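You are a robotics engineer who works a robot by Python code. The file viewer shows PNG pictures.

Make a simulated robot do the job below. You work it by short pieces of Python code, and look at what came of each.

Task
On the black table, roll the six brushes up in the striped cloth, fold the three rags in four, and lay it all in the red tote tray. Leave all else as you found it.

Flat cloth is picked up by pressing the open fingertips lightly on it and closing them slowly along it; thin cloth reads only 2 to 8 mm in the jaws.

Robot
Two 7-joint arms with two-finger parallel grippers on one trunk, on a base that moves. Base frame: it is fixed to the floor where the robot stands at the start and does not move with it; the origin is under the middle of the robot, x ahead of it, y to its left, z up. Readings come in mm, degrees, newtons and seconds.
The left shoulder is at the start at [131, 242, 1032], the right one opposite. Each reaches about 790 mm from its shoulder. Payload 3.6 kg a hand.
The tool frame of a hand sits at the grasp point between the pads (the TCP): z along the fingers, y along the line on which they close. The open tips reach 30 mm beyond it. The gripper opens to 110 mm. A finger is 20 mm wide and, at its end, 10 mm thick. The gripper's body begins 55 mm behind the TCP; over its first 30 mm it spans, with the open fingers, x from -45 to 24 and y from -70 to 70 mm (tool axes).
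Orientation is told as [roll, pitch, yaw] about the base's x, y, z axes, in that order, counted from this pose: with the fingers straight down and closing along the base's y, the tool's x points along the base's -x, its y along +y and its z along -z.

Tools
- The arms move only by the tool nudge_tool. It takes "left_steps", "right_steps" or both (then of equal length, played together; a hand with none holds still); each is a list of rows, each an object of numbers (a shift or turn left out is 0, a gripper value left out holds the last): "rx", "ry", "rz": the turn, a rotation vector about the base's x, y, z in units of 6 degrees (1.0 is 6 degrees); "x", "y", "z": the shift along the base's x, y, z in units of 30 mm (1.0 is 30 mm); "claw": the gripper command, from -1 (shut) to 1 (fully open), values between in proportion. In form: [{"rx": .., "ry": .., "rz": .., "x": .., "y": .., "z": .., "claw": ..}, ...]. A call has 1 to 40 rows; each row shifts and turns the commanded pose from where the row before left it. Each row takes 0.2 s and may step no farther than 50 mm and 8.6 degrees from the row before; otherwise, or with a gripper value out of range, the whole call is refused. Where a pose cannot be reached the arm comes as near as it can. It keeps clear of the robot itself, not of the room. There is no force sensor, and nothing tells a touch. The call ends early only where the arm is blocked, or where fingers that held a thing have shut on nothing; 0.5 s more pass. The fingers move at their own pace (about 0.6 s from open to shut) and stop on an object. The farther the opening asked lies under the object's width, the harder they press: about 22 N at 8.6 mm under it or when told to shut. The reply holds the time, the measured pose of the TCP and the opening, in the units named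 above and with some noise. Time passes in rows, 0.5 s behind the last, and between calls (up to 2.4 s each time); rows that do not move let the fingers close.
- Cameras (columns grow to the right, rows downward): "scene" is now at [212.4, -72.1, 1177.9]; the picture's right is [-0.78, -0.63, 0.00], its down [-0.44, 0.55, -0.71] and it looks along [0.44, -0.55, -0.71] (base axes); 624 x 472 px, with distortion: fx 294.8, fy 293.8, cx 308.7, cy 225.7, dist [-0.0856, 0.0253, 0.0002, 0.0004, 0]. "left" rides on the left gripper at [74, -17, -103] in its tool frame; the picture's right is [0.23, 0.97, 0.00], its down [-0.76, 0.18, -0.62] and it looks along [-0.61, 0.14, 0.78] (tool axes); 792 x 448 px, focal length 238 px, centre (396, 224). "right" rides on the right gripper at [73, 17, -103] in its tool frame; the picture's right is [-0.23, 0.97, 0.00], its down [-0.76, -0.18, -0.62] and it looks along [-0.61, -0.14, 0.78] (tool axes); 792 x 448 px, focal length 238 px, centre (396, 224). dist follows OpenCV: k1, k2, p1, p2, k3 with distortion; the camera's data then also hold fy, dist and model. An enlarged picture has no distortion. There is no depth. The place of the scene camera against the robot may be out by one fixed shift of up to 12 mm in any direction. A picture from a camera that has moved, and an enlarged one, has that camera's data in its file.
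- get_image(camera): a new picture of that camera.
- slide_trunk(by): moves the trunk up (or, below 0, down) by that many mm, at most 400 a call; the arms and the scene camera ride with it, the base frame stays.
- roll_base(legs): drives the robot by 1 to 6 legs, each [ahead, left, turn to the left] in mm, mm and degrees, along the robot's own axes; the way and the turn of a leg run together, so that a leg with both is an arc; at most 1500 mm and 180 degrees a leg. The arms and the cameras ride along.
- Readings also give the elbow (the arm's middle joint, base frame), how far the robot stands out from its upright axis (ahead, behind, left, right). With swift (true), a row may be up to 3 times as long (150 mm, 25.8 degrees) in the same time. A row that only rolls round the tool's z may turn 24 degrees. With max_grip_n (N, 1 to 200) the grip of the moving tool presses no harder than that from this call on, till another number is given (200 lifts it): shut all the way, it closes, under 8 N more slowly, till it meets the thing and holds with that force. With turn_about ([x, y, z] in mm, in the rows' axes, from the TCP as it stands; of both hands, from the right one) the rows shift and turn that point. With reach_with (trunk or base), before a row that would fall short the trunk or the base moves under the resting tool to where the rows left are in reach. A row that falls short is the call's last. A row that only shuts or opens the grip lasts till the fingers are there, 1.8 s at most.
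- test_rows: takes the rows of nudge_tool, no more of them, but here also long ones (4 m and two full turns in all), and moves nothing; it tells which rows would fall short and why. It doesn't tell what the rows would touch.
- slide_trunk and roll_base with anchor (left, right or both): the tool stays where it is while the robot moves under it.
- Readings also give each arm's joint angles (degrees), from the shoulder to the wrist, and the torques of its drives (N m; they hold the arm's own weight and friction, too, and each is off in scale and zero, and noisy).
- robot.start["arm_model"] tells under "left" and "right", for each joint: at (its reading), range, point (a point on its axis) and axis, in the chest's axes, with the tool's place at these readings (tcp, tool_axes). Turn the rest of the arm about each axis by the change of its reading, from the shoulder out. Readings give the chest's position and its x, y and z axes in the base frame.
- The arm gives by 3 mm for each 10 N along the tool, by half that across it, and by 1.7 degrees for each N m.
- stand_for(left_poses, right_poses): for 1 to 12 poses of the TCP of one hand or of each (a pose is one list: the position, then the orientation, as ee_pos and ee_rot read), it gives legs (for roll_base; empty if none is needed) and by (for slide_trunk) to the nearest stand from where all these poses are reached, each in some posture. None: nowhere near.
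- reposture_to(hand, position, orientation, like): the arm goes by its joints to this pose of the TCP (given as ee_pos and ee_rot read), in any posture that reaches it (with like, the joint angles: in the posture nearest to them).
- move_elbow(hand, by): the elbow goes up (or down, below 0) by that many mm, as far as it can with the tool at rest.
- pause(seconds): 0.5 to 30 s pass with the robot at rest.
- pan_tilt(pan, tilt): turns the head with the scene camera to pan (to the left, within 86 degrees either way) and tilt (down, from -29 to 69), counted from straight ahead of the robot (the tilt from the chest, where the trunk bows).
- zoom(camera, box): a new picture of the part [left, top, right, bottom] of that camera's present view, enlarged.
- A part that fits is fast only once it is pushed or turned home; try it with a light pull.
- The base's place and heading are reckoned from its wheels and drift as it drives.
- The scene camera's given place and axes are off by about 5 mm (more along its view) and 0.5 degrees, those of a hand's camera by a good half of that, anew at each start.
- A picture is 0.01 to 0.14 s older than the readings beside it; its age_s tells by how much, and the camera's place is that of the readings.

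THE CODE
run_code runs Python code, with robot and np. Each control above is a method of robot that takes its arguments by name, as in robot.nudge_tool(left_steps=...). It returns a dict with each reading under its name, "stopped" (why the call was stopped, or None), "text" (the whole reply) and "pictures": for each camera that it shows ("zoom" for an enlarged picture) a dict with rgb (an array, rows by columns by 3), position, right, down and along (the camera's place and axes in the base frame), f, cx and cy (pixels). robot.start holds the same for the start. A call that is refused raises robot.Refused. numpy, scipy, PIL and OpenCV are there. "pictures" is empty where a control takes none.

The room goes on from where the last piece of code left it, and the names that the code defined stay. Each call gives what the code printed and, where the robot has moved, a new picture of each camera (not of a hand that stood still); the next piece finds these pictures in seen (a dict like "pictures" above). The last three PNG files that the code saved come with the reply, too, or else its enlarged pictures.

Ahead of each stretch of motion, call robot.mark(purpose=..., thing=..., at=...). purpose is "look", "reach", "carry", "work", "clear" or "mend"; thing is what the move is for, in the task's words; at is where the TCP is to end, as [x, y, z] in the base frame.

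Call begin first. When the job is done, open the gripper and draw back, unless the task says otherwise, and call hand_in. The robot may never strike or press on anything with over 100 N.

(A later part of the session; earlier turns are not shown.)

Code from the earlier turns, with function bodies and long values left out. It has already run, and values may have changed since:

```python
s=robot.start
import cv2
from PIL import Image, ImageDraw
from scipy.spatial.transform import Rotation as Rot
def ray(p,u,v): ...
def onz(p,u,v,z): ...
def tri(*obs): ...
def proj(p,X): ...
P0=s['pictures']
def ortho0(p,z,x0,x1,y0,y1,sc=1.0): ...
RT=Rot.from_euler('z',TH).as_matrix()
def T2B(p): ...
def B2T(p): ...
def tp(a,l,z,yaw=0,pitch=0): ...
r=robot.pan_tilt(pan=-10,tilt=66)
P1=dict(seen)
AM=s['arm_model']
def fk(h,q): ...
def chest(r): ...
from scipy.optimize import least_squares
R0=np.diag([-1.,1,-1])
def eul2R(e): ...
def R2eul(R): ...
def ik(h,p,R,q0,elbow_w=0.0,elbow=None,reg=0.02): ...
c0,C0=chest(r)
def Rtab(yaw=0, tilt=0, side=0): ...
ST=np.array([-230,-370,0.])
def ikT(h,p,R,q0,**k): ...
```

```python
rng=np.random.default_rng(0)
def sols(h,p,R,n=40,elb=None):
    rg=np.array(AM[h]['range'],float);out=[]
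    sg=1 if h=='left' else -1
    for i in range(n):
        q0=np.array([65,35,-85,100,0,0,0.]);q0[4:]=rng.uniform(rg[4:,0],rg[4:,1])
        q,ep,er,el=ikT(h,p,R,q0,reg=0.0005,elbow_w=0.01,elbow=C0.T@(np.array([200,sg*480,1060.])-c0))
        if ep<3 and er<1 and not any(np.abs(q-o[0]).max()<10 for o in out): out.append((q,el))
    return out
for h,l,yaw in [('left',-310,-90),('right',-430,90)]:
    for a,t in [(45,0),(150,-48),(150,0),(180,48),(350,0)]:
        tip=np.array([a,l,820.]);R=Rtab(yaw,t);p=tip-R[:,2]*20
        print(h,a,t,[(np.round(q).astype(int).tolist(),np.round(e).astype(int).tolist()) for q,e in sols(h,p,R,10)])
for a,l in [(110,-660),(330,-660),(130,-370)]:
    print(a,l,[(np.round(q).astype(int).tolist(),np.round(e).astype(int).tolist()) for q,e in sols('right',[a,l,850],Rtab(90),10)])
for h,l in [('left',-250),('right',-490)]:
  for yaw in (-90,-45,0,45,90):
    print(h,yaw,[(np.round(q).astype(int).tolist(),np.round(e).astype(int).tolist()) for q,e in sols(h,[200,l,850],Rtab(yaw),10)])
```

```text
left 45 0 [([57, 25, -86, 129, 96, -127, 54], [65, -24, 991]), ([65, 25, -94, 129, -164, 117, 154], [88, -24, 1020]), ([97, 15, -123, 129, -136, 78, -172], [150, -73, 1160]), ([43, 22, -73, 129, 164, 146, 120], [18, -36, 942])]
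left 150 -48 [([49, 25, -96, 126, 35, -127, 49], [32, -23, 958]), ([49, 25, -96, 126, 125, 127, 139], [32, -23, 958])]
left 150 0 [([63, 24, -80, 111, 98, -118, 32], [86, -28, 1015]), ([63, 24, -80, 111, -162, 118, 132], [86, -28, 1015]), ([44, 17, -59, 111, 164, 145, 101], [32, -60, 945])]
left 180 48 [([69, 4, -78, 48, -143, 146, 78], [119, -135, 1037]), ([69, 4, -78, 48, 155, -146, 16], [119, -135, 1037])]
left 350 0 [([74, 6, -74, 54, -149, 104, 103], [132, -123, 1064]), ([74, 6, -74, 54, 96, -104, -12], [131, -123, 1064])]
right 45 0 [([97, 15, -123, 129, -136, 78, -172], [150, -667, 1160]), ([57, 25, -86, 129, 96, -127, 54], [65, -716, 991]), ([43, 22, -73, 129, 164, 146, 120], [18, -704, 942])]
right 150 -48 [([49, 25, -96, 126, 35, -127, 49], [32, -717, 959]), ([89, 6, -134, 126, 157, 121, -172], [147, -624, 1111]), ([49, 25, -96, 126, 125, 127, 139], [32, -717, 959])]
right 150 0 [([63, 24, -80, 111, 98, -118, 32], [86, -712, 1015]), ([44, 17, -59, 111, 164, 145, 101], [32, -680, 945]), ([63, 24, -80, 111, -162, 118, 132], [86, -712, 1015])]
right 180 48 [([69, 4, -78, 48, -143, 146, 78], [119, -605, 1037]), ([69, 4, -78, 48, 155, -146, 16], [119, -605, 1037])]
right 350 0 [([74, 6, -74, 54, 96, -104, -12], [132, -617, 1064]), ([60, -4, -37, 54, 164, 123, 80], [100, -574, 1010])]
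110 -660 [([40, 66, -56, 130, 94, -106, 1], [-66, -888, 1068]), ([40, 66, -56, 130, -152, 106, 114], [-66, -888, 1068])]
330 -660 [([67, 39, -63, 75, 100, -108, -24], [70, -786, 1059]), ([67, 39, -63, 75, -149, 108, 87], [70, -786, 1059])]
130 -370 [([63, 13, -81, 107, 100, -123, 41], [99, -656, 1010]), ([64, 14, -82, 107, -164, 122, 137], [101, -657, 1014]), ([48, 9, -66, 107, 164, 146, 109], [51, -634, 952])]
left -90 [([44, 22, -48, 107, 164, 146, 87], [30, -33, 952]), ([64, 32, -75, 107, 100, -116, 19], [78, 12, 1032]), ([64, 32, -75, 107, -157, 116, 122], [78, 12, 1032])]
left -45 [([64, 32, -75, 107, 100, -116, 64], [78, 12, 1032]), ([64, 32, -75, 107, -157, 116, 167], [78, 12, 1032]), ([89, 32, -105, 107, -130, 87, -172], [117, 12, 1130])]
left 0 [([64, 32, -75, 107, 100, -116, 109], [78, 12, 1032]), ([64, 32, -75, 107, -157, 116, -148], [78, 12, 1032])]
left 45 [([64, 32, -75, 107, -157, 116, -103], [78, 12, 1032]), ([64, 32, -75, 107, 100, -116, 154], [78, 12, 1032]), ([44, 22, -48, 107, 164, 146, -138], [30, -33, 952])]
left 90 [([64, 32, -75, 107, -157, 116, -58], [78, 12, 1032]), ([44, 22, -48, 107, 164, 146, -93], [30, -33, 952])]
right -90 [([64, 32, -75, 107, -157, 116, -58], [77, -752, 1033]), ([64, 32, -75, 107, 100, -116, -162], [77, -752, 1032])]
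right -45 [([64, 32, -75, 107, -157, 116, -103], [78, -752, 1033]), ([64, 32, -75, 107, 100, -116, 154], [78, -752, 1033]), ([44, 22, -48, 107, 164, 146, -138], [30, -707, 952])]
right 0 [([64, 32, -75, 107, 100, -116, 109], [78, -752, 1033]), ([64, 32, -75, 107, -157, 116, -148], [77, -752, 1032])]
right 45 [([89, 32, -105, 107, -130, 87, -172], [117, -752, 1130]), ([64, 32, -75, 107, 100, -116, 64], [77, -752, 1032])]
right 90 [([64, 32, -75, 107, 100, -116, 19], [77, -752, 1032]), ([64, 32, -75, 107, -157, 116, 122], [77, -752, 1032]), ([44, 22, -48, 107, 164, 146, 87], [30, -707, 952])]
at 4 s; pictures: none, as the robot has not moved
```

```python
for h,p,yaw in [('left',[120,-130,1000],-70),('right',[140,-640,1000],90)]:
    print(h,[(np.round(q).astype(int).tolist(),np.round(e).astype(int).tolist()) for q,e in sols(h,p,Rtab(yaw),10)])
def show(r):
    print('t',r['clock'],'stopped',r['stopped'])
    for h in ('left','right'):
        R=RT.T@eul2R(r[h+'_ee_rot']);p=B2T(r[h+'_ee_pos'])
        print(' ',h,'T',p,'tip',p+R[:,2]*30,'eul',R2eul(R),'open',r[h+'_opening'],'q',np.round(r[h+'_joint angles']).astype(int).tolist(),'elb',np.round(B2T(r[h+'_elbow'])))
    x=r['robot x, y, heading'];print('  base',B2T([x[0],x[1],0])[:2],x[2],'chest',B2T(r['chest position']))
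try:
    robot.mark(purpose='reach',thing='brushes',at=[370,-270,1000])
    r=robot.reposture_to(hand='right',position=[370,-270,1000],orientation=[0,0,90],like=[60,70,-65,130,80,-100,0]);show(r)
except robot.Refused as e: print('REF',e)
```

```text
left [([-66, 118, 74, 136, 124, -100, 34], [8, 135, 1223]), ([56, 52, -40, 136, 153, -160, 72], [11, 106, 1063]), ([58, 53, -42, 136, -164, 156, 115], [11, 109, 1069])]
right [([52, 54, -34, 132, 154, -163, 46], [-4, -854, 1060]), ([55, 56, -37, 132, -164, 154, 88], [-5, -861, 1072])]
REF it found no way there; nothing moved
at 4 s; pictures: scene
```

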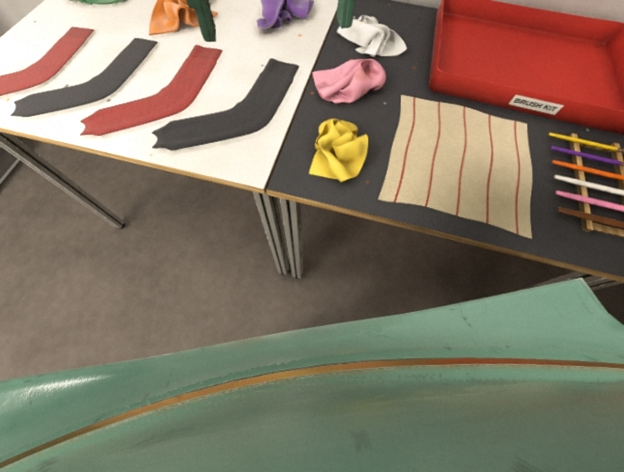

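```python
def jpath(h,qa,qb,n=15):
    P=[];E=[]
    for t in np.linspace(0,1,n):
        p,R,pts=fk(h,np.array(qa)*(1-t)+np.array(qb)*t);P.append(c0+C0@p);E.append(c0+pts@C0.T)
    P=np.array(P);E=np.array(E);d=P[-1]-P[0];L=np.linalg.norm(d)+1e-6
    tt=np.clip((P-P[0])@d/L**2,0,1);dev=np.linalg.norm(P-(P[0]+tt[:,None]*d),axis=1).max()
    sink=min(P[0,2],P[-1,2])-P[:,2].min()
    return dev,sink,np.linalg.norm(np.diff(P,axis=0),axis=1).sum(),P,E
qR=np.array(r['right_joint angles']);qL=np.array(r['left_joint angles'])
for h,q,tg in [('right',qR,[([430,-270,950],90),([550,-300,950],90),([620,-300,1000],90),([600,-300,1050],45),([500,-450,1000],90)]),('left',qL,[([400,230,950],-70),([500,230,950],-70),([500,100,1000],-70),([550,200,1000],-45)])]:
    for p,yaw in tg:
        for qq,e in sols(h,np.array(p)+ST,Rtab(yaw),8):
            if qq[5]<0:
                dv,sk,L,P,E=jpath(h,q,qq);print(h,p,np.round(qq),round(dv),round(sk),round(L),P[7])
```

```text
right [430, -270, 950] [  56.   52.  -46.  118.  124. -138.   16.] 580 0 1693 [ 247.7 -397.2 1614.8]
right [550, -300, 950] [  70.   42.  -53.   85.  115. -131.   -9.] 613 0 1769 [ 329.7 -455.1 1646.3]
right [620, -300, 1000] [  83.   30.  -56.   59.  113. -133.  -20.] 624 0 1779 [ 395.8 -472.1 1668.1]
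right [600, -300, 1050] [  82.  -17.   44.   67.   19. -164.   -5.] 436 0 1338 [ 456.1 -684.1 1429.5]
right [600, -300, 1050] [  85.   33.  -52.   67.  126. -148.   40.] 610 0 1727 [ 360.2 -460.2 1675.6]
right [500, -450, 1000] [  56.   53.  -23.   87.  132. -160.   -7.] 553 0 1601 [ 300.7 -536.5 1607.5]
left [500, 230, 950] [  68.   41.  -57.  100.  119. -134.   29.] 237 0 934 [ 579.7  -72.7 1306.4]
left [500, 100, 1000] [  80.   23.  -64.   94.  128. -141.   50.] 232 0 856 [ 546.2 -143.7 1317.3]
left [550, 200, 1000] [  79.   31.  -58.   86.  125. -140.   56.] 274 0 945 [ 601.6  -85.6 1343.4]
at 4 s; pictures: none, as the robot has not moved
```

```python
from scipy.optimize import minimize
def viaopt(h,qa,qb,seeds,zmin=930):
    rg=np.array(AM[h]['range'],float);res=[]
    def cost(q,pr=False):
        q=np.clip(q,rg[:,0]+8,rg[:,1]-8);c=0;o=[]
        for x,y in((qa,q),(q,qb)):
            dv,sk,L,P,E=jpath(h,x,y,7)
            c+=L+10*max(0,dv-170)+10*max(0,sk-30)+10*max(0,zmin-P[:,2].min())+10*max(0,P[:,0].max()-760)+10*max(0,960-E[:,3,2].min())+0.5*np.abs(np.array(x)-y).max()
            o.append((round(dv),round(sk),round(L)))
        return (q,o) if pr else c
    for s0 in seeds:
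        so=minimize(cost,s0,method='Powell',options=dict(maxfev=900,xtol=1,ftol=1e-3))
        q,o=cost(so.x,True);p,R,_=fk(h,q);print(round(so.fun),np.round(q),o,c0+C0@p,R2eul(C0@R));res.append((so.fun,q))
    return min(res,key=lambda x:x[0])[1]
qRf=np.array([59,52,-52,115,118,-134,14.])
qm=viaopt('right',qR,qRf,[np.array([60,20,10,60,70,0,0.]),np.array([40,20,0,80,80,-10,0.]),np.array([30,30,20,90,90,60,0.]),np.array([70,20,0,30,20,-90,0.])])
```

```text
2347 [ 39.  26.  64. 136. 156. -66. -74.] [(243, 0, 718), (179, 0, 664)] [ 191.2 -379.1 1376. ] [-141.2    8.7  160.4]
1524 [ 49. -15.  20.  63. -28.  95. -67.] [(163, 0, 675), (170, 0, 700)] [ 570.4 -288.3 1160.6] [160.7 -15.6 138.3]
2380 [ 31.  35.   1. 136.  12.  78.  76.] [(172, 0, 573), (256, 0, 778)] [ 223.5 -307.5 1337.9] [-147.1  -21.3  -65.4]
2514 [ 162.   22.   66.   24. -100.  -63.  164.] [(174, 0, 815), (208, 0, 1081)] [ 328.3 -736.4 1627.8] [  69.7   64.8 -174.6]
at 4 s; pictures: none, as the robot has not moved
```

```python
def pose_of(h,q):
    p,R,_=fk(h,q);return (c0+C0@p).tolist(),R2eul(C0@R).tolist()
dv,sk,L,P,E=jpath('right',qR,qm,8);print(P);print(E[:,3])
dv,sk,L,P,E=jpath('right',qm,qRf,8);print(P);print(E[:,3])
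print(pose_of('right',qRf))
try:
    robot.mark(purpose='reach',thing='brushes',at=[440,-270,950])
    p,e=pose_of('right',qm)
    r=robot.reposture_to(hand='right',position=p,orientation=e,like=qm.tolist());show(r)
    r=robot.reposture_to(hand='right',position=[440,-270,960],orientation=[0,0,90],like=qRf.tolist());show(r)
except robot.Refused as e: print('REF',e)
```

```text
[[ 141.6 -598.2 1077.7]
 [ 148.7 -607.9 1126.5]
 [ 180.8 -608.5 1180.1]
 [ 240.5 -593.9 1227.6]
 [ 323.7 -557.6 1256.6]
 [ 418.4 -494.9 1256.6]
 [ 507.1 -404.1 1223.3]
 [ 570.4 -288.3 1160.6]]
[[ 342.1 -392.9 1235.7]
 [ 360.3 -364.6 1199.7]
 [ 370.7 -334.5 1159.6]
 [ 372.3 -303.  1117.3]
 [ 364.5 -270.4 1075. ]
 [ 347.7 -237.1 1035. ]
 [ 322.3 -203.6  999.5]
 [ 289.8 -170.3  970.6]]
[[ 570.4 -288.3 1160.6]
 [ 624.5 -309.  1223.1]
 [ 673.9 -290.9 1258.1]
 [ 703.4 -235.3 1247. ]
 [ 692.3 -172.6 1180. ]
 [ 631.1 -148.5 1076.3]
 [ 535.4 -188.6  981.8]
 [ 441.2 -275.4  934.7]]
[[ 289.8 -170.3  970.6]
 [ 301.  -216.8  971.8]
 [ 306.7 -263.7  977.9]
 [ 306.8 -310.1  988.4]
 [ 300.9 -355.2 1002.9]
 [ 288.9 -398.1 1020.9]
 [ 270.6 -437.7 1041.9]
 [ 246.1 -473.3 1065.2]]
([441.15360537371043, -275.36481619032475, 934.742943991073], [-0.82282416533671, 2.9099389799149855, 87.75894023684478])
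REF it found no way there; nothing moved
at 4 s; pictures: scene
```

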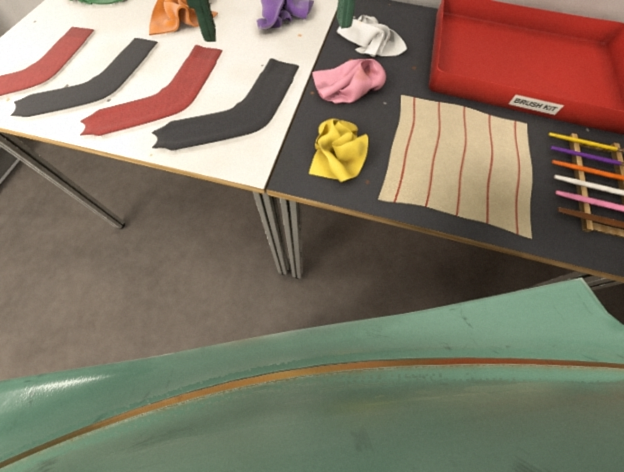

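```python
def viaopt(h,qa,qb,seeds,zmin=930):
    rg=np.array(AM[h]['range'],float);rg[1,0]=4;res=[]
    def cost(q,pr=False):
        q=np.clip(q,rg[:,0]+8,rg[:,1]-8);c=0;o=[]
        for x,y in((qa,q),(q,qb)):
            dv,sk,L,P,E=jpath(h,x,y,7)
            c+=L+10*max(0,dv-165)+10*max(0,sk-30)+10*max(0,zmin-P[:,2].min())+10*max(0,P[:,0].max()-780)+10*max(0,940-E[:,3,2].min())+0.5*np.abs(np.array(x)-y).max()
            o.append((round(dv),round(sk),round(L)))
        return (q,o) if pr else c
    for s0 in seeds:
        so=minimize(cost,s0,method='L-BFGS-B',bounds=list(zip(rg[:,0]+8,rg[:,1]-8)),options=dict(maxfun=1200,eps=0.2))
        q,o=cost(so.x,True);p,R,_=fk(h,q);print(round(so.fun),np.round(q),o,c0+C0@p,R2eul(C0@R),(C0@R)[:,2]*10);res.append((so.fun,q))
    return min(res,key=lambda x:x[0])[1]
qm=viaopt('right',qR,qRf,[np.array([60,20,10,60,70,0,0.]),np.array([49,15,20,63,-28,95,-60.]),np.array([70,20,20,30,120,100,0.]),np.array([70,20,30,30,20,-90,0.]),np.array([70,20,-40,50,120,60,0.])])
qLf=np.array([68,41,-57,100,119,-134,29.])
qml=viaopt('left',qL,qLf,[(qL+qLf)/2,np.array([110,20,-100,90,0,0,-50.])])
print(robot.test_rows(right_steps=[dict(x=10,y=11,z=-4,rz=15)])['text'])
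print(robot.test_rows(left_steps=[dict(x=0,y=8,z=-6,rz=-15)])['text'])
```

```text
1808 [108.  12.  71.  26. -37.  46.  -0.] [(165, 0, 727), (165, 0, 946)] [ 640.2 -632.6 1427.6] [ 125.3   -5.9 -170.6] [ 1.9 -8.   5.8]
2132 [ 41.  12.   3.  64. -37. 101. -60.] [(225, 0, 770), (165, 0, 604)] [ 548.7 -304.7 1132.6] [-168.3    7.7  142.9] [0.2 2.4 9.7]
1327 [-31.  40.  22. 133.  13. 110.   0.] [(162, 0, 460), (165, 5, 676)] [ 211.5 -420.5 1190.2] [-178.8    7.9 -130.2] [-1.1 -0.9  9.9]
1608 [ -42.   38.  118.  136.  107. -138.   -0.] [(164, 0, 738), (109, 0, 655)] [  75.7 -642.1 1196. ] [-56.3  -6.   14.4] [ 2.6 -7.9 -5.5]
1310 [-37.  39.  33. 119.  20. 126.  -0.] [(130, 0, 338), (163, 4, 770)] [ 178.9 -538.3 1155.1] [ 175.1   15.5 -142. ] [-1.6 -2.3  9.6]
561 [ 118.   69. -132.  136.   35.  -19.  -53.] [(29, 0, 286), (39, 0, 154)] [431.2 164.6 997. ] [  56.    17.3 -154. ] [ 5.1 -6.7 -5.3]
561 [ 116.   69. -131.  136.   35.  -19.  -50.] [(30, 0, 286), (37, 0, 154)] [431.  164.2 996.8] [  56.9   14.7 -152.1] [ 5.1 -6.8 -5.3]
right hand would fall short: row 1 (row 1: joint 2, 3 at its end (1 is at the shoulder); short by 60.0 mm and 11.0 degrees; another posture of the arm reaches the last pose; with reach_with the robot looks for a place from which the rows are in reach)
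left hand would fall short: row 1 (row 1: joint 7 at its end (1 is at the shoulder); short by 154.0 mm and 47.0 degrees; another posture of the arm reaches the last pose; with reach_with the robot looks for a place from which the rows are in reach)
at 4 s; pictures: scene
```

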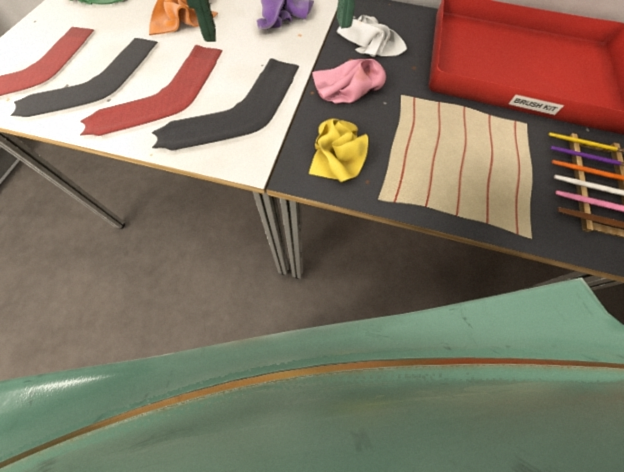

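```python
def tryrep(h,qs):
    for q in qs:
        p,e=pose_of(h,q)
        try:
            rr=robot.reposture_to(hand=h,position=p,orientation=e,like=[float(x) for x in q]);print('OK',np.round(q));show(rr);return rr
        except robot.Refused as ex: print('REF',np.round(q),ex)
def branchA(h,p,yaw):
    return [q for q,e in sols(h,np.array(p)+ST,Rtab(yaw),8) if q[5]<0 and q[2]<0 and q[0]>0][:1]
cands=branchA('left',[400,230,950],-70)+branchA('left',[430,200,960],-70)+branchA('left',[480,180,960],-70)+branchA('left',[450,100,970],-70)
robot.mark(purpose='reach',thing='striped cloth',at=[430,200,960])
rr=tryrep('left',cands)
robot.mark(purpose='reach',thing='brushes',at=[440,-270,950])
rr=tryrep('right',[qRf]+branchA('right',[500,-200,950],90)+branchA('right',[400,-400,950],90))
```

```text
OK [  59.   50.  -52.  125.  125. -139.   47.]
t 9.0 stopped None
  left T [-135.1  167.2  949.3] tip [-135.   167.1  919.3] eul [ -0.1  -0.3 -45.7] open 109.8 q [58, 50, -52, 125, 124, -137, 45] elb [-369.  320. 1060.]
  right T [ -26.6 -693.9 1077.7] tip [ -26.3 -693.9 1047.7] eul [-0.3 -0.6 24.9] open 109.8 q [108, 24, 76, 115, 39, 117, 0] elb [  70. -424. 1236.]
  base [-403.9 -208.2] -0.3 chest [-355.8 -186.3 1188.3]
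OK [  59.   52.  -52.  115.  118. -134.   14.]
t 16.6 stopped None
  left T [-134.7  167.1  949.8] tip [-134.6  166.9  919.8] eul [ -0.1  -0.3 -45.7] open 109.8 q [59, 50, -52, 125, 125, -137, 45] elb [-369.  320. 1060.]
  right T [ 111.8 -276.2  934.4] tip [ 112.7 -277.4  904.4] eul [ -0.7   2.8 112.3] open 109.8 q [59, 52, -53, 115, 118, -133, 13] elb [  17. -539. 1068.]
  base [-403.9 -208.2] -0.3 chest [-355.7 -186.3 1188.4]
at 17 s; pictures: scene, right, left
```

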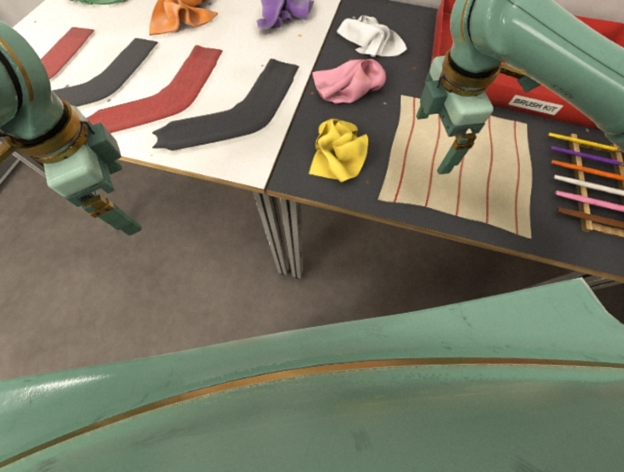

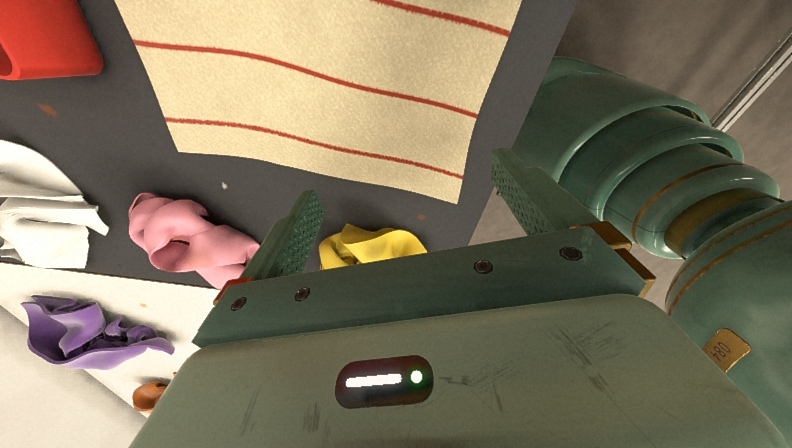

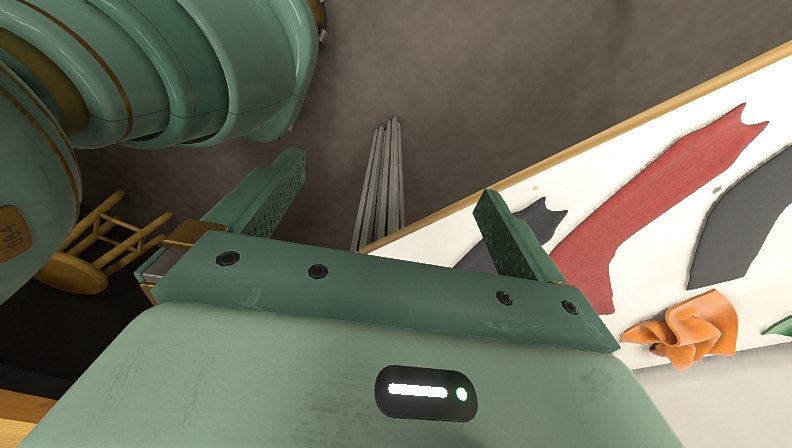

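```python
def leg_to(r,a,l,head=-24.5):
    x,y,hd=r['robot x, y, heading'];d=T2B([a,l,0])[:2]-np.array([x,y]);th=head-hd
    ang=np.radians(-(hd+th/2));v=np.array([[np.cos(ang),-np.sin(ang)],[np.sin(ang),np.cos(ang)]])@d/np.sinc(np.radians(th/2)/np.pi)
    return [float(v[0]),float(v[1]),float(th)]
r=rr;lg=leg_to(r,-230,-370);print(lg)
robot.mark(purpose='reach',thing='brushes',at=T2B([211,-645,934]).tolist())
r=robot.roll_base(legs=[lg]);show(r)
r=robot.pan_tilt(pan=0,tilt=58);show(r)
```

```text
[137.15558735630992, -196.06652286631618, -24.2]
t 19.1 stopped None
  left T [ 168.1 -133.   949.8] tip [ 168.1 -133.1  919.8] eul [ -0.1  -0.2 -68.9] open 109.8 q [59, 50, -52, 125, 125, -137, 45] elb [  14.  100. 1060.]
  right T [ 220.1 -637.4  934. ] tip [ 220.4 -638.9  904. ] eul [-0.7  2.8 89. ] open 109.8 q [59, 52, -53, 115, 118, -133, 13] elb [  29. -841. 1068.]
  base [-224.9 -370.7] -23.2 chest [-174.1 -370.9 1188.5]
t 20.3 stopped None
  left T [ 168.  -132.6  949.8] tip [ 168.  -132.7  919.8] eul [ -0.1  -0.3 -68.9] open 109.8 q [59, 50, -52, 125, 125, -137, 45] elb [  14.  100. 1060.]
  right T [ 220.  -636.9  934.2] tip [ 220.4 -638.4  904.2] eul [-0.7  2.8 89. ] open 109.8 q [59, 52, -53, 115, 118, -133, 13] elb [  29. -841. 1068.]
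  base [-224.9 -370.7] -23.2 chest [-174.1 -370.3 1188.7]
at 20 s; pictures: scene, right, left
```

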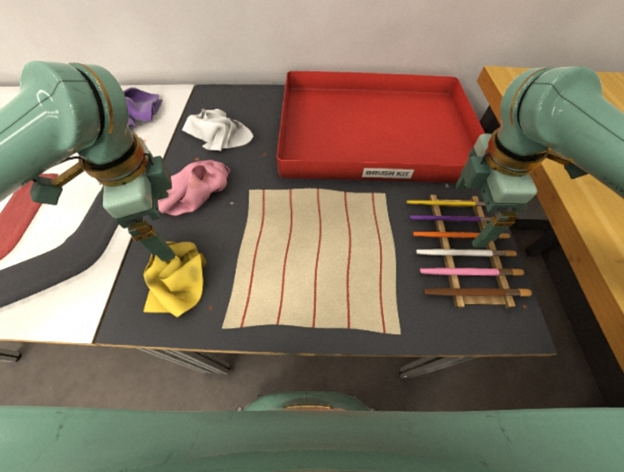

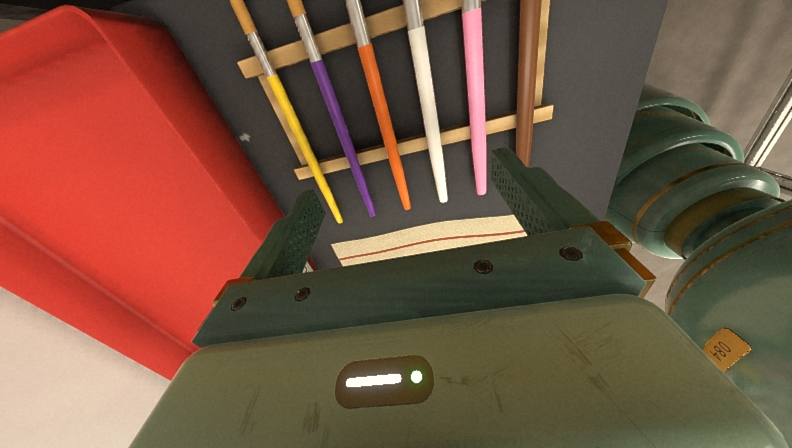

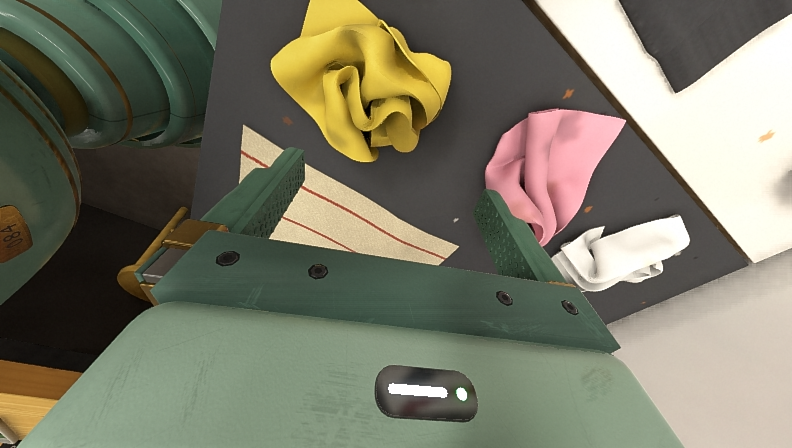

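```python
def TP(p):
    q=dict(p);q['position']=B2T(p['position'])
    for k in ('right','down','along'): q[k]=RT.T@np.array(p[k])
    return q
def Z(cam,box): return TP(robot.zoom(camera=cam,box=[int(b) for b in box])['pictures']['zoom'])
def G(cam): return TP(robot.get_image(camera=cam)['pictures'][cam])
S={k:TP(v) for k,v in seen.items()}
for k in S: print(k,S[k]['position'])
zb=Z('scene',[380,175,560,325])
zr=Z('right',[200,0,620,240])
zc=Z('scene',[120,170,420,360])
```

```text
scene [ -71.7 -368.2 1314.8]
right [ 200.5 -705.7 1039.7]
left [ 125.5  -69.3 1052.6]
at 20 s; pictures: 026_zoom.png, 027_zoom.png, 028_zoom.png
```

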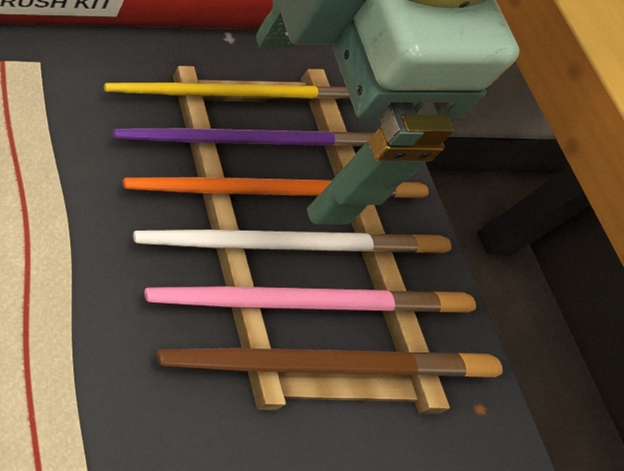

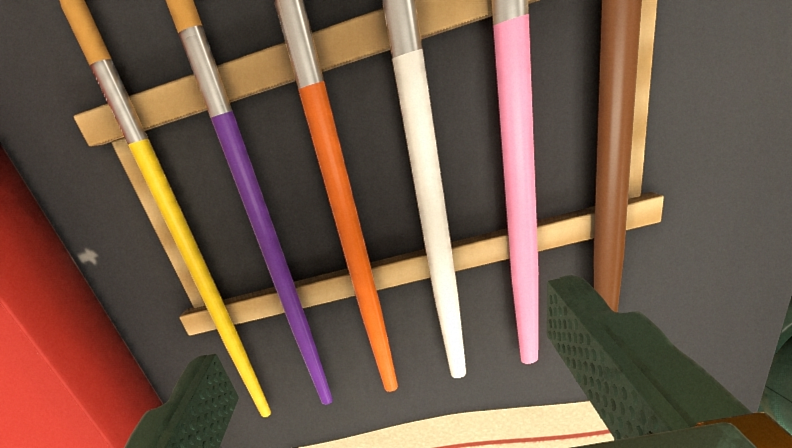

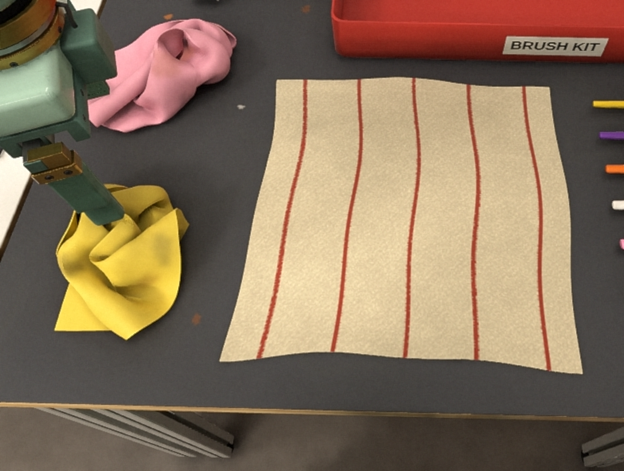

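```python
CAL={'scene':np.zeros(6),'left':np.zeros(6),'right':np.zeros(6)}
def corr(p,c):
    q=dict(p);A=np.array([p['right'],p['down'],p['along']]).T
    q['position']=p['position']+A@c[:3];A2=A@Rot.from_rotvec(np.radians(c[3:])).as_matrix()
    q['right'],q['down'],q['along']=A2.T;return q
obs={'o1':(1,[('scene',zc,197,320),('left',S['left'],287,120)]),
'w1':(1,[('scene',zc,241,106),('left',S['left'],456,220)]),
'cNL':(1,[('scene',zc,220,361),('left',S['left'],243,124)]),
'cFL':(1,[('scene',zc,277,80),('left',S['left'],459,247)]),
'o2':(1,[('scene',zc,168,17),('left',S['left'],589,209)]),
'g':(1,[('scene',zb,229,38),('right',zr,88,257)]),
'cFR':(1,[('scene',zc,549,87),('right',S['right'],331,244)]),
'ye':(0,[('scene',zb,106,87),('right',zr,266,415)]),
'pu':(0,[('scene',zb,114,133),('right',zr,327,402)]),
'or':(0,[('scene',zb,124,183),('right',zr,392,389)]),
'wh':(0,[('scene',zb,135,237),('right',zr,459,375)]),
'pi':(0,[('scene',zb,146,295),('right',zr,530,361)]),
'yeF':(0,[('scene',zb,319,93),('right',zr,139,142)]),
'puF':(0,[('scene',zb,335,140),('right',zr,222,116)]),
'whF':(0,[('scene',zb,374,243),('right',zr,409,54)]),
'piF':(0,[('scene',zb,395,302),('right',zr,511,18)])}
def BA(obs,z0=800):
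    names=list(obs);X0=[tri(*[(p,u,v) for _,p,u,v in obs[n][1]])[0] for n in names]
    def f(x):
        c={'scene':x[0:6],'left':x[6:12],'right':x[12:18]};zt=x[18];X=x[19:].reshape(-1,3)
        e=list(x[0:3]/9)+list(x[3:6]/0.5)+list(x[6:9]/3.5)+list(x[9:12]/0.4)+list(x[12:15]/3.5)+list(x[15:18]/0.4)
        for n,Xi in zip(names,X):
            if obs[n][0]: e.append((Xi[2]-zt-(1.5 if n[0]=='c' else 0))/0.5)
            for k,p,u,v in obs[n][1]: e+=list((proj(corr(p,c[k]),Xi)-[u,v])/1.0)
        return np.array(e)
    so=least_squares(f,np.concatenate([np.zeros(18),[z0],np.ravel(X0)]));x=so.x
    print('cost',so.cost,'zt',x[18]);print(np.round(x[:18].reshape(3,6),2).tolist())
    for n,Xi,Xo in zip(names,x[19:].reshape(-1,3),X0): print(n,Xi,Xo)
    return x
x=BA(obs);CAL={'scene':x[0:6],'left':x[6:12],'right':x[12:18]};ZT=x[18]
```

```text
cost 4.2569798236873755 zt 795.4052494432062
[[-0.19, 4.22, 1.75, 0.28, -0.22, -0.53], [0.7, -0.22, 0.8, -0.03, 0.05, 0.16], [0.29, 0.6, -1.21, 0.18, -0.01, 0.22]]
o1 [  72.6 -189.9  795.3] [  73.2 -190.   798. ]
w1 [ 306.  -188.6  795.4] [ 308.8 -190.5  793. ]
cNL [  37.6 -217.6  797. ] [  38.3 -217.4  801.3]
cFL [ 343.  -223.   796.9] [ 346.8 -225.5  793.6]
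o2 [437.3 -77.  795.4] [448.4 -76.8 786.9]
g [ 372.4 -676.2  795.2] [ 366.5 -676.4  801.7]
cFR [ 342.2 -526.1  797.1] [ 338.2 -528.8  803.2]
ye [ 307.8 -566.3  814.5] [ 305.2 -568.5  818.3]
pu [ 268.  -566.1  814. ] [ 266.4 -568.2  817.1]
or [ 227.2 -566.3  814.8] [ 226.4 -568.2  817.1]
wh [ 187.  -566.8  815.1] [ 186.7 -568.5  816.7]
pi [ 146.9 -566.7  815.6] [ 146.9 -568.2  816.5]
yeF [ 306.5 -716.5  814.8] [ 301.9 -715.8  821.1]
puF [ 266.9 -716.2  814.8] [ 264.1 -716.2  819. ]
whF [ 186.5 -716.3  817.5] [ 185.7 -717.3  818.2]
piF [ 147.2 -717.2  816.3] [ 146.6 -718.5  815.7]
at 20 s; pictures: none, as the robot has not moved
```

```python
ZT=796.
def Z(cam,box): return corr(TP(robot.zoom(camera=cam,box=[int(b) for b in box])['pictures']['zoom']),CAL[cam])
def G(cam): return corr(TP(robot.get_image(camera=cam)['pictures'][cam]),CAL[cam])
def SEEN(): return {k:corr(TP(v),CAL[k]) for k,v in seen.items() if k in CAL}
def ZW(cam,a0,a1,l0,l1,z0=None,z1=None,p=None):
    p=p or G(cam);z0=ZT if z0 is None else z0;z1=z0+30 if z1 is None else z1
    uv=np.array([proj(p,[a,l,z]) for a in(a0,a1) for l in(l0,l1) for z in (z0,z1)]);H,W=p['rgb'].shape[:2]
    lo=np.maximum(uv.min(0),0);hi=np.minimum(uv.max(0),[W,H])
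    return Z(cam,[lo[0],lo[1],hi[0],hi[1]])
def ortho(p,z,a0,a1,l0,l1,sc=2.0,step=50,name=None,marks=()):
    xs=np.arange(a1,a0,-1/sc);ys=np.arange(l1,l0,-1/sc)
    X,Y=np.meshgrid(xs,ys,indexing='ij')
    uv=proj(p,np.stack([X,Y,np.full_like(X,z)],-1)).astype(np.float32)
    im=Image.fromarray(cv2.remap(p['rgb'],uv[...,0],uv[...,1],cv2.INTER_CUBIC));d=ImageDraw.Draw(im)
    for x in range(int(np.ceil(a0/step))*step,int(a1)+1,step):
        d.text((2,(a1-x)*sc-5),str(x),fill=(0,255,255))
        for y in range(int(np.ceil(l0/step))*step,int(l1)+1,step):
            u,v=(l1-y)*sc,(a1-x)*sc;d.line([(u-4,v),(u+4,v)],fill=(0,255,255));d.line([(u,v-4),(u,v+4)],fill=(0,255,255))
    for y in range(int(np.ceil(l0/step))*step,int(l1)+1,step): d.text(((l1-y)*sc-10,2),str(y),fill=(0,255,255))
    for m in marks:
        u,v=(l1-m[1])*sc,(a1-m[0])*sc;d.ellipse([u-4,v-4,u+4,v+4],outline=(255,0,255),width=2)
    if name: im.save(name)
    return im
S=SEEN()
ortho(corr(zb,CAL['scene']),815,50,380,-820,-520,3,name='a.png')
ortho(corr(zr,CAL['right']),815,50,380,-820,-520,3,name='b.png')
ortho(S['scene'],ZT,-20,800,-820,50,1.2,name='c.png')
for z in (840,850,860):
    print(z,[onz(S['scene'],u,v,z) for u,v in [(277,159),(287,72),(455,76)]])
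print(onz(S['scene'],279,177,ZT))
```

```text
840 [array([ 397.6, -283.6,  840. ]), array([ 756.3, -279.2,  840. ]), array([ 765.5, -776.9,  840. ])]
850 [array([ 387.6, -285.4,  850. ]), array([ 738.7, -281.1,  850. ]), array([ 747.7, -768.2,  850. ])]
860 [array([ 377.5, -287.2,  860. ]), array([ 721., -283.,  860.]), array([ 729.8, -759.6,  860. ])]
[ 383.5 -285.7  796. ]
at 20 s; pictures: a.png, b.png, c.png
```

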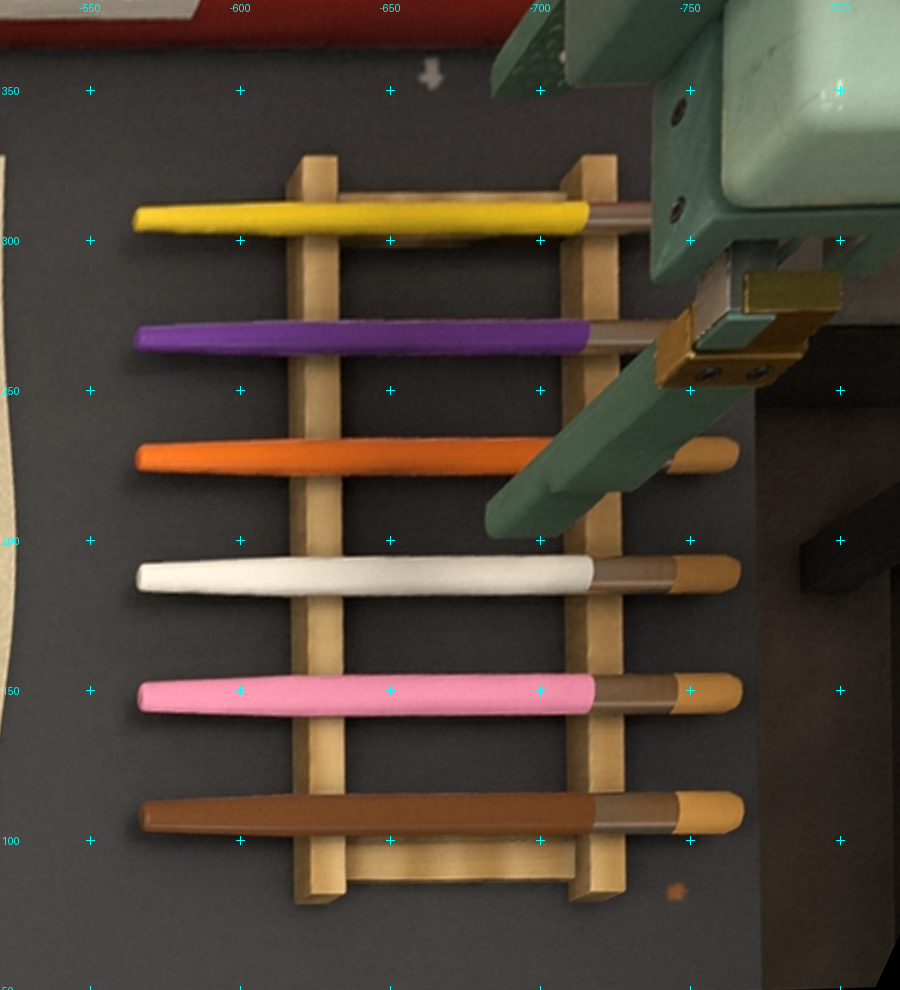

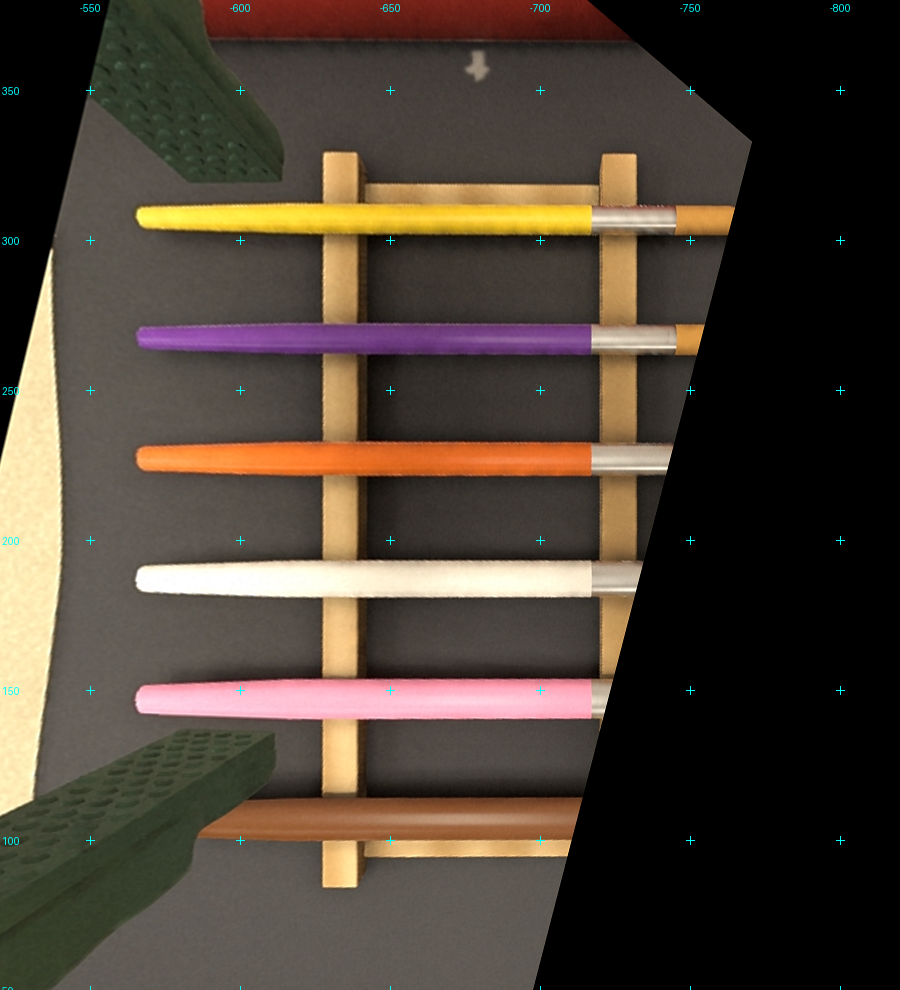

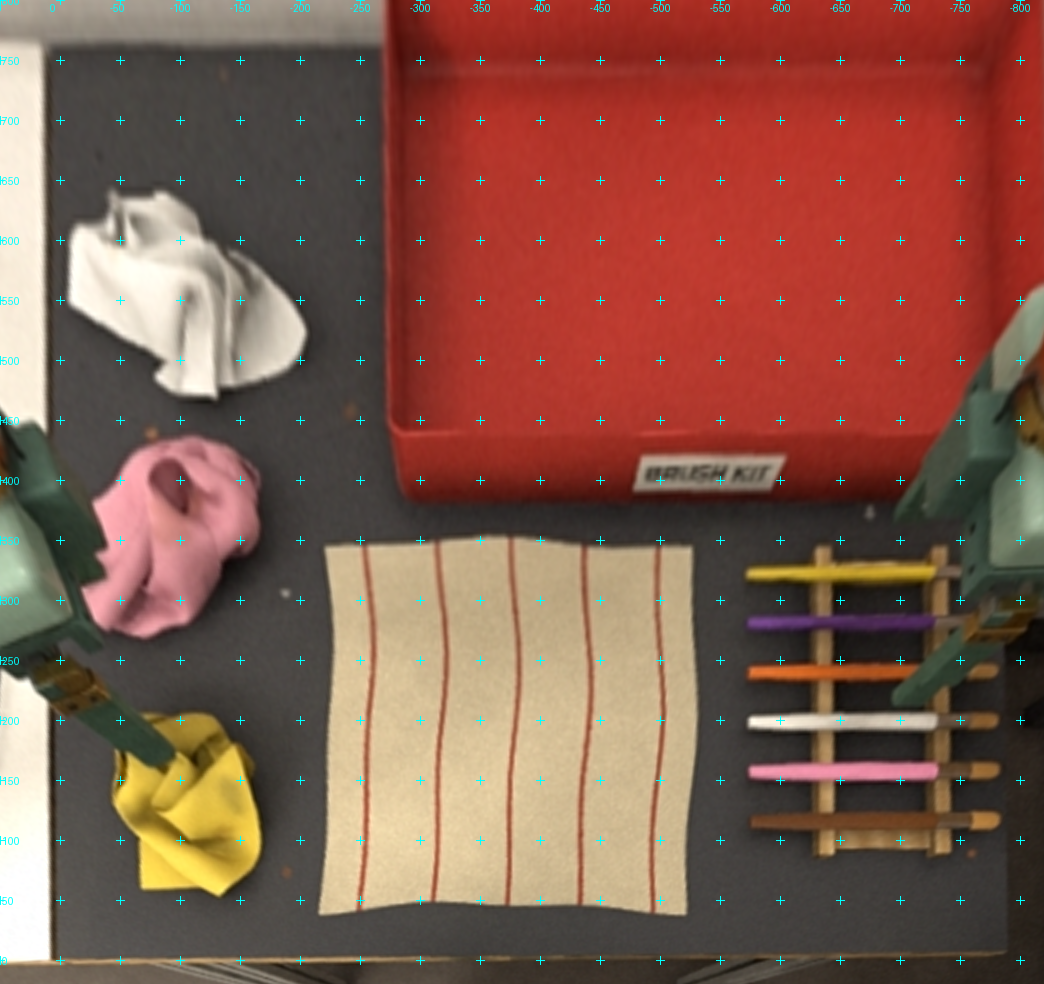

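```python
from scipy.interpolate import PchipInterpolator
from scipy.spatial.transform import Slerp
CMD={}
def meas(r,h): return B2T(r[h+'_ee_pos']),RT.T@eul2R(r[h+'_ee_rot'])
def sync(r,hs=('left','right')):
    for h in hs:
        p,R=meas(r,h);CMD[h]=[p,R,CMD[h][2] if h in CMD else 110.]
def W(tip,R=None,o=None,n=None):
    "waypoint by fingertip place (table frame)"
    return dict(tip=None if tip is None else np.array(tip,float),R=R,o=o,n=n)
def tip(h): return CMD[h][0]+CMD[h][1][:,2]*30
def plan(wp,v=36,w=7.0,smooth=True):
    hs=list(wp);N=len(wp[hs[0]]);K={}
    for h in hs:
        T=[tip(h)];Rs=[CMD[h][1]];O=[CMD[h][2]]
        for x in wp[h]:
            T.append(T[-1] if x['tip'] is None else x['tip']);Rs.append(Rs[-1] if x['R'] is None else x['R']);O.append(O[-1] if x['o'] is None else x['o'])
        K[h]=(np.array(T),Rs,np.array(O,float))
    ns=[]
    for i in range(N):
        n=1
        for h in hs:
            T,Rs,O=K[h];ang=np.degrees(Rot.from_matrix(Rs[i+1]@Rs[i].T).magnitude())
            n=max(n,int(np.ceil(np.linalg.norm(T[i+1]-T[i])/v)),int(np.ceil(ang/w)),wp[h][i]['n'] or 1)
        ns.append(n)
    for it in range(30):
        t=np.concatenate([[0],np.cumsum(ns)]);tt=np.arange(0,t[-1]+1);out={};bad=set();path={}
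        for h in hs:
            T,Rs,O=K[h]
            P=PchipInterpolator(t,T)(tt) if smooth and N>1 else np.array([np.interp(tt,t,T[:,k]) for k in range(3)]).T
            RR=Slerp(t,Rot.from_matrix(np.array(Rs)))(tt).as_matrix();OO=np.interp(tt,t,O)
            P=P-RR[:,:,2]*30;rows=[]
            for i in range(1,len(tt)):
                d=RT@(P[i]-P[i-1]);rv=RT@np.degrees(Rot.from_matrix(RR[i]@RR[i-1].T).as_rotvec())
                if np.linalg.norm(d)>49: bad.add(int(np.searchsorted(t,i)-1))
                rows.append(dict(x=d[0]/30,y=d[1]/30,z=d[2]/30,rx=rv[0]/6,ry=rv[1]/6,rz=rv[2]/6,claw=float(np.clip(OO[i]/55-1,-1,1))))
            out[h]=[{k:float(x) for k,x in rw.items()} for rw in rows];path[h]=[[P[i],RR[i],OO[i]] for i in range(1,len(tt))]
        if not bad: break
        for i in bad: ns[i]+=1
    return out,path
def test(left=None,right=None,**k):
    wp={h:x for h,x in(('left',left),('right',right)) if x}
    rows,path=plan(wp,**k);n=len(rows[list(rows)[0]])
    if n>40:
        def merge(rs,m):
            o=[]
            for i in range(0,len(rs),m):
                g=rs[i:i+m];rv=Rot.identity()
                for x in g: rv=Rot.from_rotvec(np.radians(6*np.array([x['rx'],x['ry'],x['rz']])))*rv
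                rv=np.degrees(rv.as_rotvec())/6
                o.append(dict(x=sum(x['x'] for x in g),y=sum(x['y'] for x in g),z=sum(x['z'] for x in g),rx=rv[0],ry=rv[1],rz=rv[2],claw=g[-1]['claw']))
            return o
        rows={h:merge(x,int(np.ceil(n/40))) for h,x in rows.items()}
    t=robot.test_rows(**{h+'_steps':x for h,x in rows.items()})['text'];print(n,'rows:',t);return t
def go(left=None,right=None,grip=None,quiet=False,extra=None,**k):
    global r
    wp={h:x for h,x in(('left',left),('right',right)) if x}
    rows,path=plan(wp,**k);n=len(rows[list(rows)[0]])
    for i in range(0,n,40):
        kw={h+'_steps':x[i:i+40] for h,x in rows.items()}
        if grip: kw['max_grip_n']=grip
        if extra: kw.update(extra)
        r=robot.nudge_tool(**kw);j=min(i+40,n)-1
        for h in wp: CMD[h]=list(path[h][j])
        if r['stopped']:
            print('STOPPED',r['text']);sync(r,list(wp));show(r);raise RuntimeError('stopped')
    for h in wp:
        p,R=meas(r,h);e=p-CMD[h][0];er=np.degrees(Rot.from_matrix(R@CMD[h][1].T).magnitude())
        if not quiet: print(h,'tip',p+R[:,2]*30,'err',e,round(er,1),'open',r[h+'_opening'],'q',np.round(r[h+'_joint angles']).astype(int).tolist(),'elb',np.round(B2T(r[h+'_elbow'])),'tq',r[h+'_joint torques'][:4])
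        if np.linalg.norm(e)>12 or er>6:
            print('OFF',r['text']);raise RuntimeError('off')
    return r
def mark(purpose,thing,tp): robot.mark(purpose=purpose,thing=thing,at=[float(x) for x in T2B(np.array(tp,float)+[0,0,30])])
sync(r)
RR90=Rtab(90);RL90=Rtab(-90)
test(right=[W([127,-678,850],RR90,68),W([127,-678,810]),W([127,-678,860]),W([143,-384,860]),W([143,-384,800])])
mark('reach','brushes',[127,-678,845])
go(right=[W([127,-678,845],RR90,68,5)])
print(r['text'])
```

```text
19 rows: every row is in reach
right tip [ 127.8 -678.2  845.1] err [ 0.8 -0.3  0.1] 0.1 open 68.0 q [33, 68, -42, 130, 101, -111, -1] elb [ -68. -892. 1074.] tq [7.67, 5.95, 4.57, 2.99]
clock: 21.7
left_ee_pos: [551.8, -168.3, 949.7]
left_ee_rot: [-0.1, -0.3, -93.4]
left_opening: 109.8
left_joint angles: [58.7, 50.1, -51.9, 124.7, 124.7, -137.4, 45.5]
left_joint torques: [10.69, 3.44, 5.75, 2.26, 0.05, -0.02, 0.0]
left_elbow: [507.9, 107.8, 1060.0]
right_ee_pos: [289.0, -648.2, 875.1]
right_ee_rot: [0.0, -0.1, 65.4]
right_opening: 68.0
right_joint angles: [33.3, 68.4, -42.4, 129.7, 101.0, -110.7, -1.1]
right_joint torques: [7.67, 5.95, 4.57, 2.99, 0.0, -0.12, 0.02]
right_elbow: [21.9, -761.8, 1074.1]
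right joints allow a turn about the tool's z of: [170.0, -170.0]
trunk travel left (down, up): [-302.0, 461.0]
robot x, y, heading: [95.6, -222.0, -23.2]
stands out: [470.0, 310.0, 540.0, 600.0]
chest position: [142.3, -242.9, 1187.9]
chest axes: [[0.909, -0.39, -0.1469], [0.3943, 0.919, 0.0001], [0.135, -0.058, 0.9892]]
head pan, tilt: [0.0, 57.9]
at 22 s; pictures: scene, right
```

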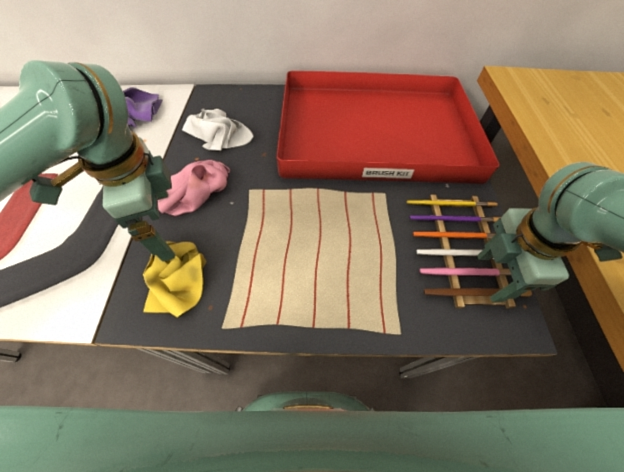

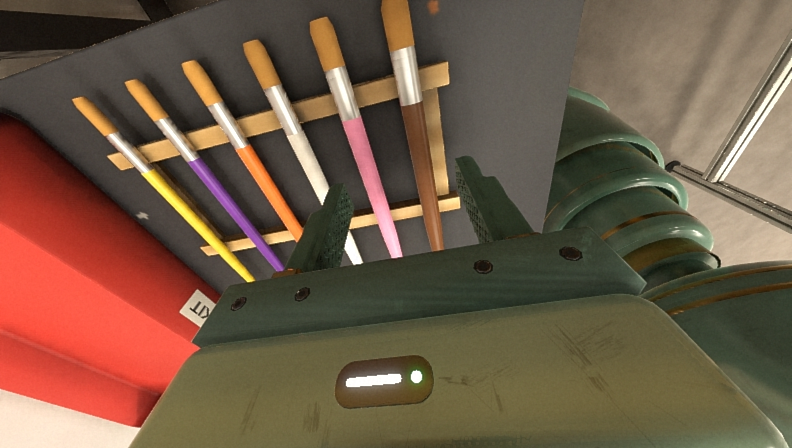

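```python
S1=SEEN();zr2=Z('right',[200,0,560,270]);zr0=corr(zr,CAL['right'])
def overlay(p,pts,name,sc=1):
    im=Image.fromarray(p['rgb']);im=im.resize((im.size[0]*sc,im.size[1]*sc),Image.LANCZOS);d=ImageDraw.Draw(im)
    for X in pts:
        u,v=proj(p,X)*sc;d.ellipse([u-2,v-2,u+2,v+2],outline=(0,255,255))
    im.save(name)
def fingerpts(h,rr=None):
    rr=rr or r;p,R=meas(rr,h);o=rr[h+'_opening']/2
    return [p+R@np.array([x,s*(o+t),30]) for x in(-10,10) for s in(-1,1) for t in (0,10)]
ortho(zr2,816,50,330,-800,-560,3,name='a.png')
overlay(zr2,fingerpts('right'),'b.png')
zs=Z('scene',[460,240,560,315]);overlay(zs,fingerpts('right'),'c.png')
```

```text
at 22 s; pictures: a.png, b.png, c.png
```

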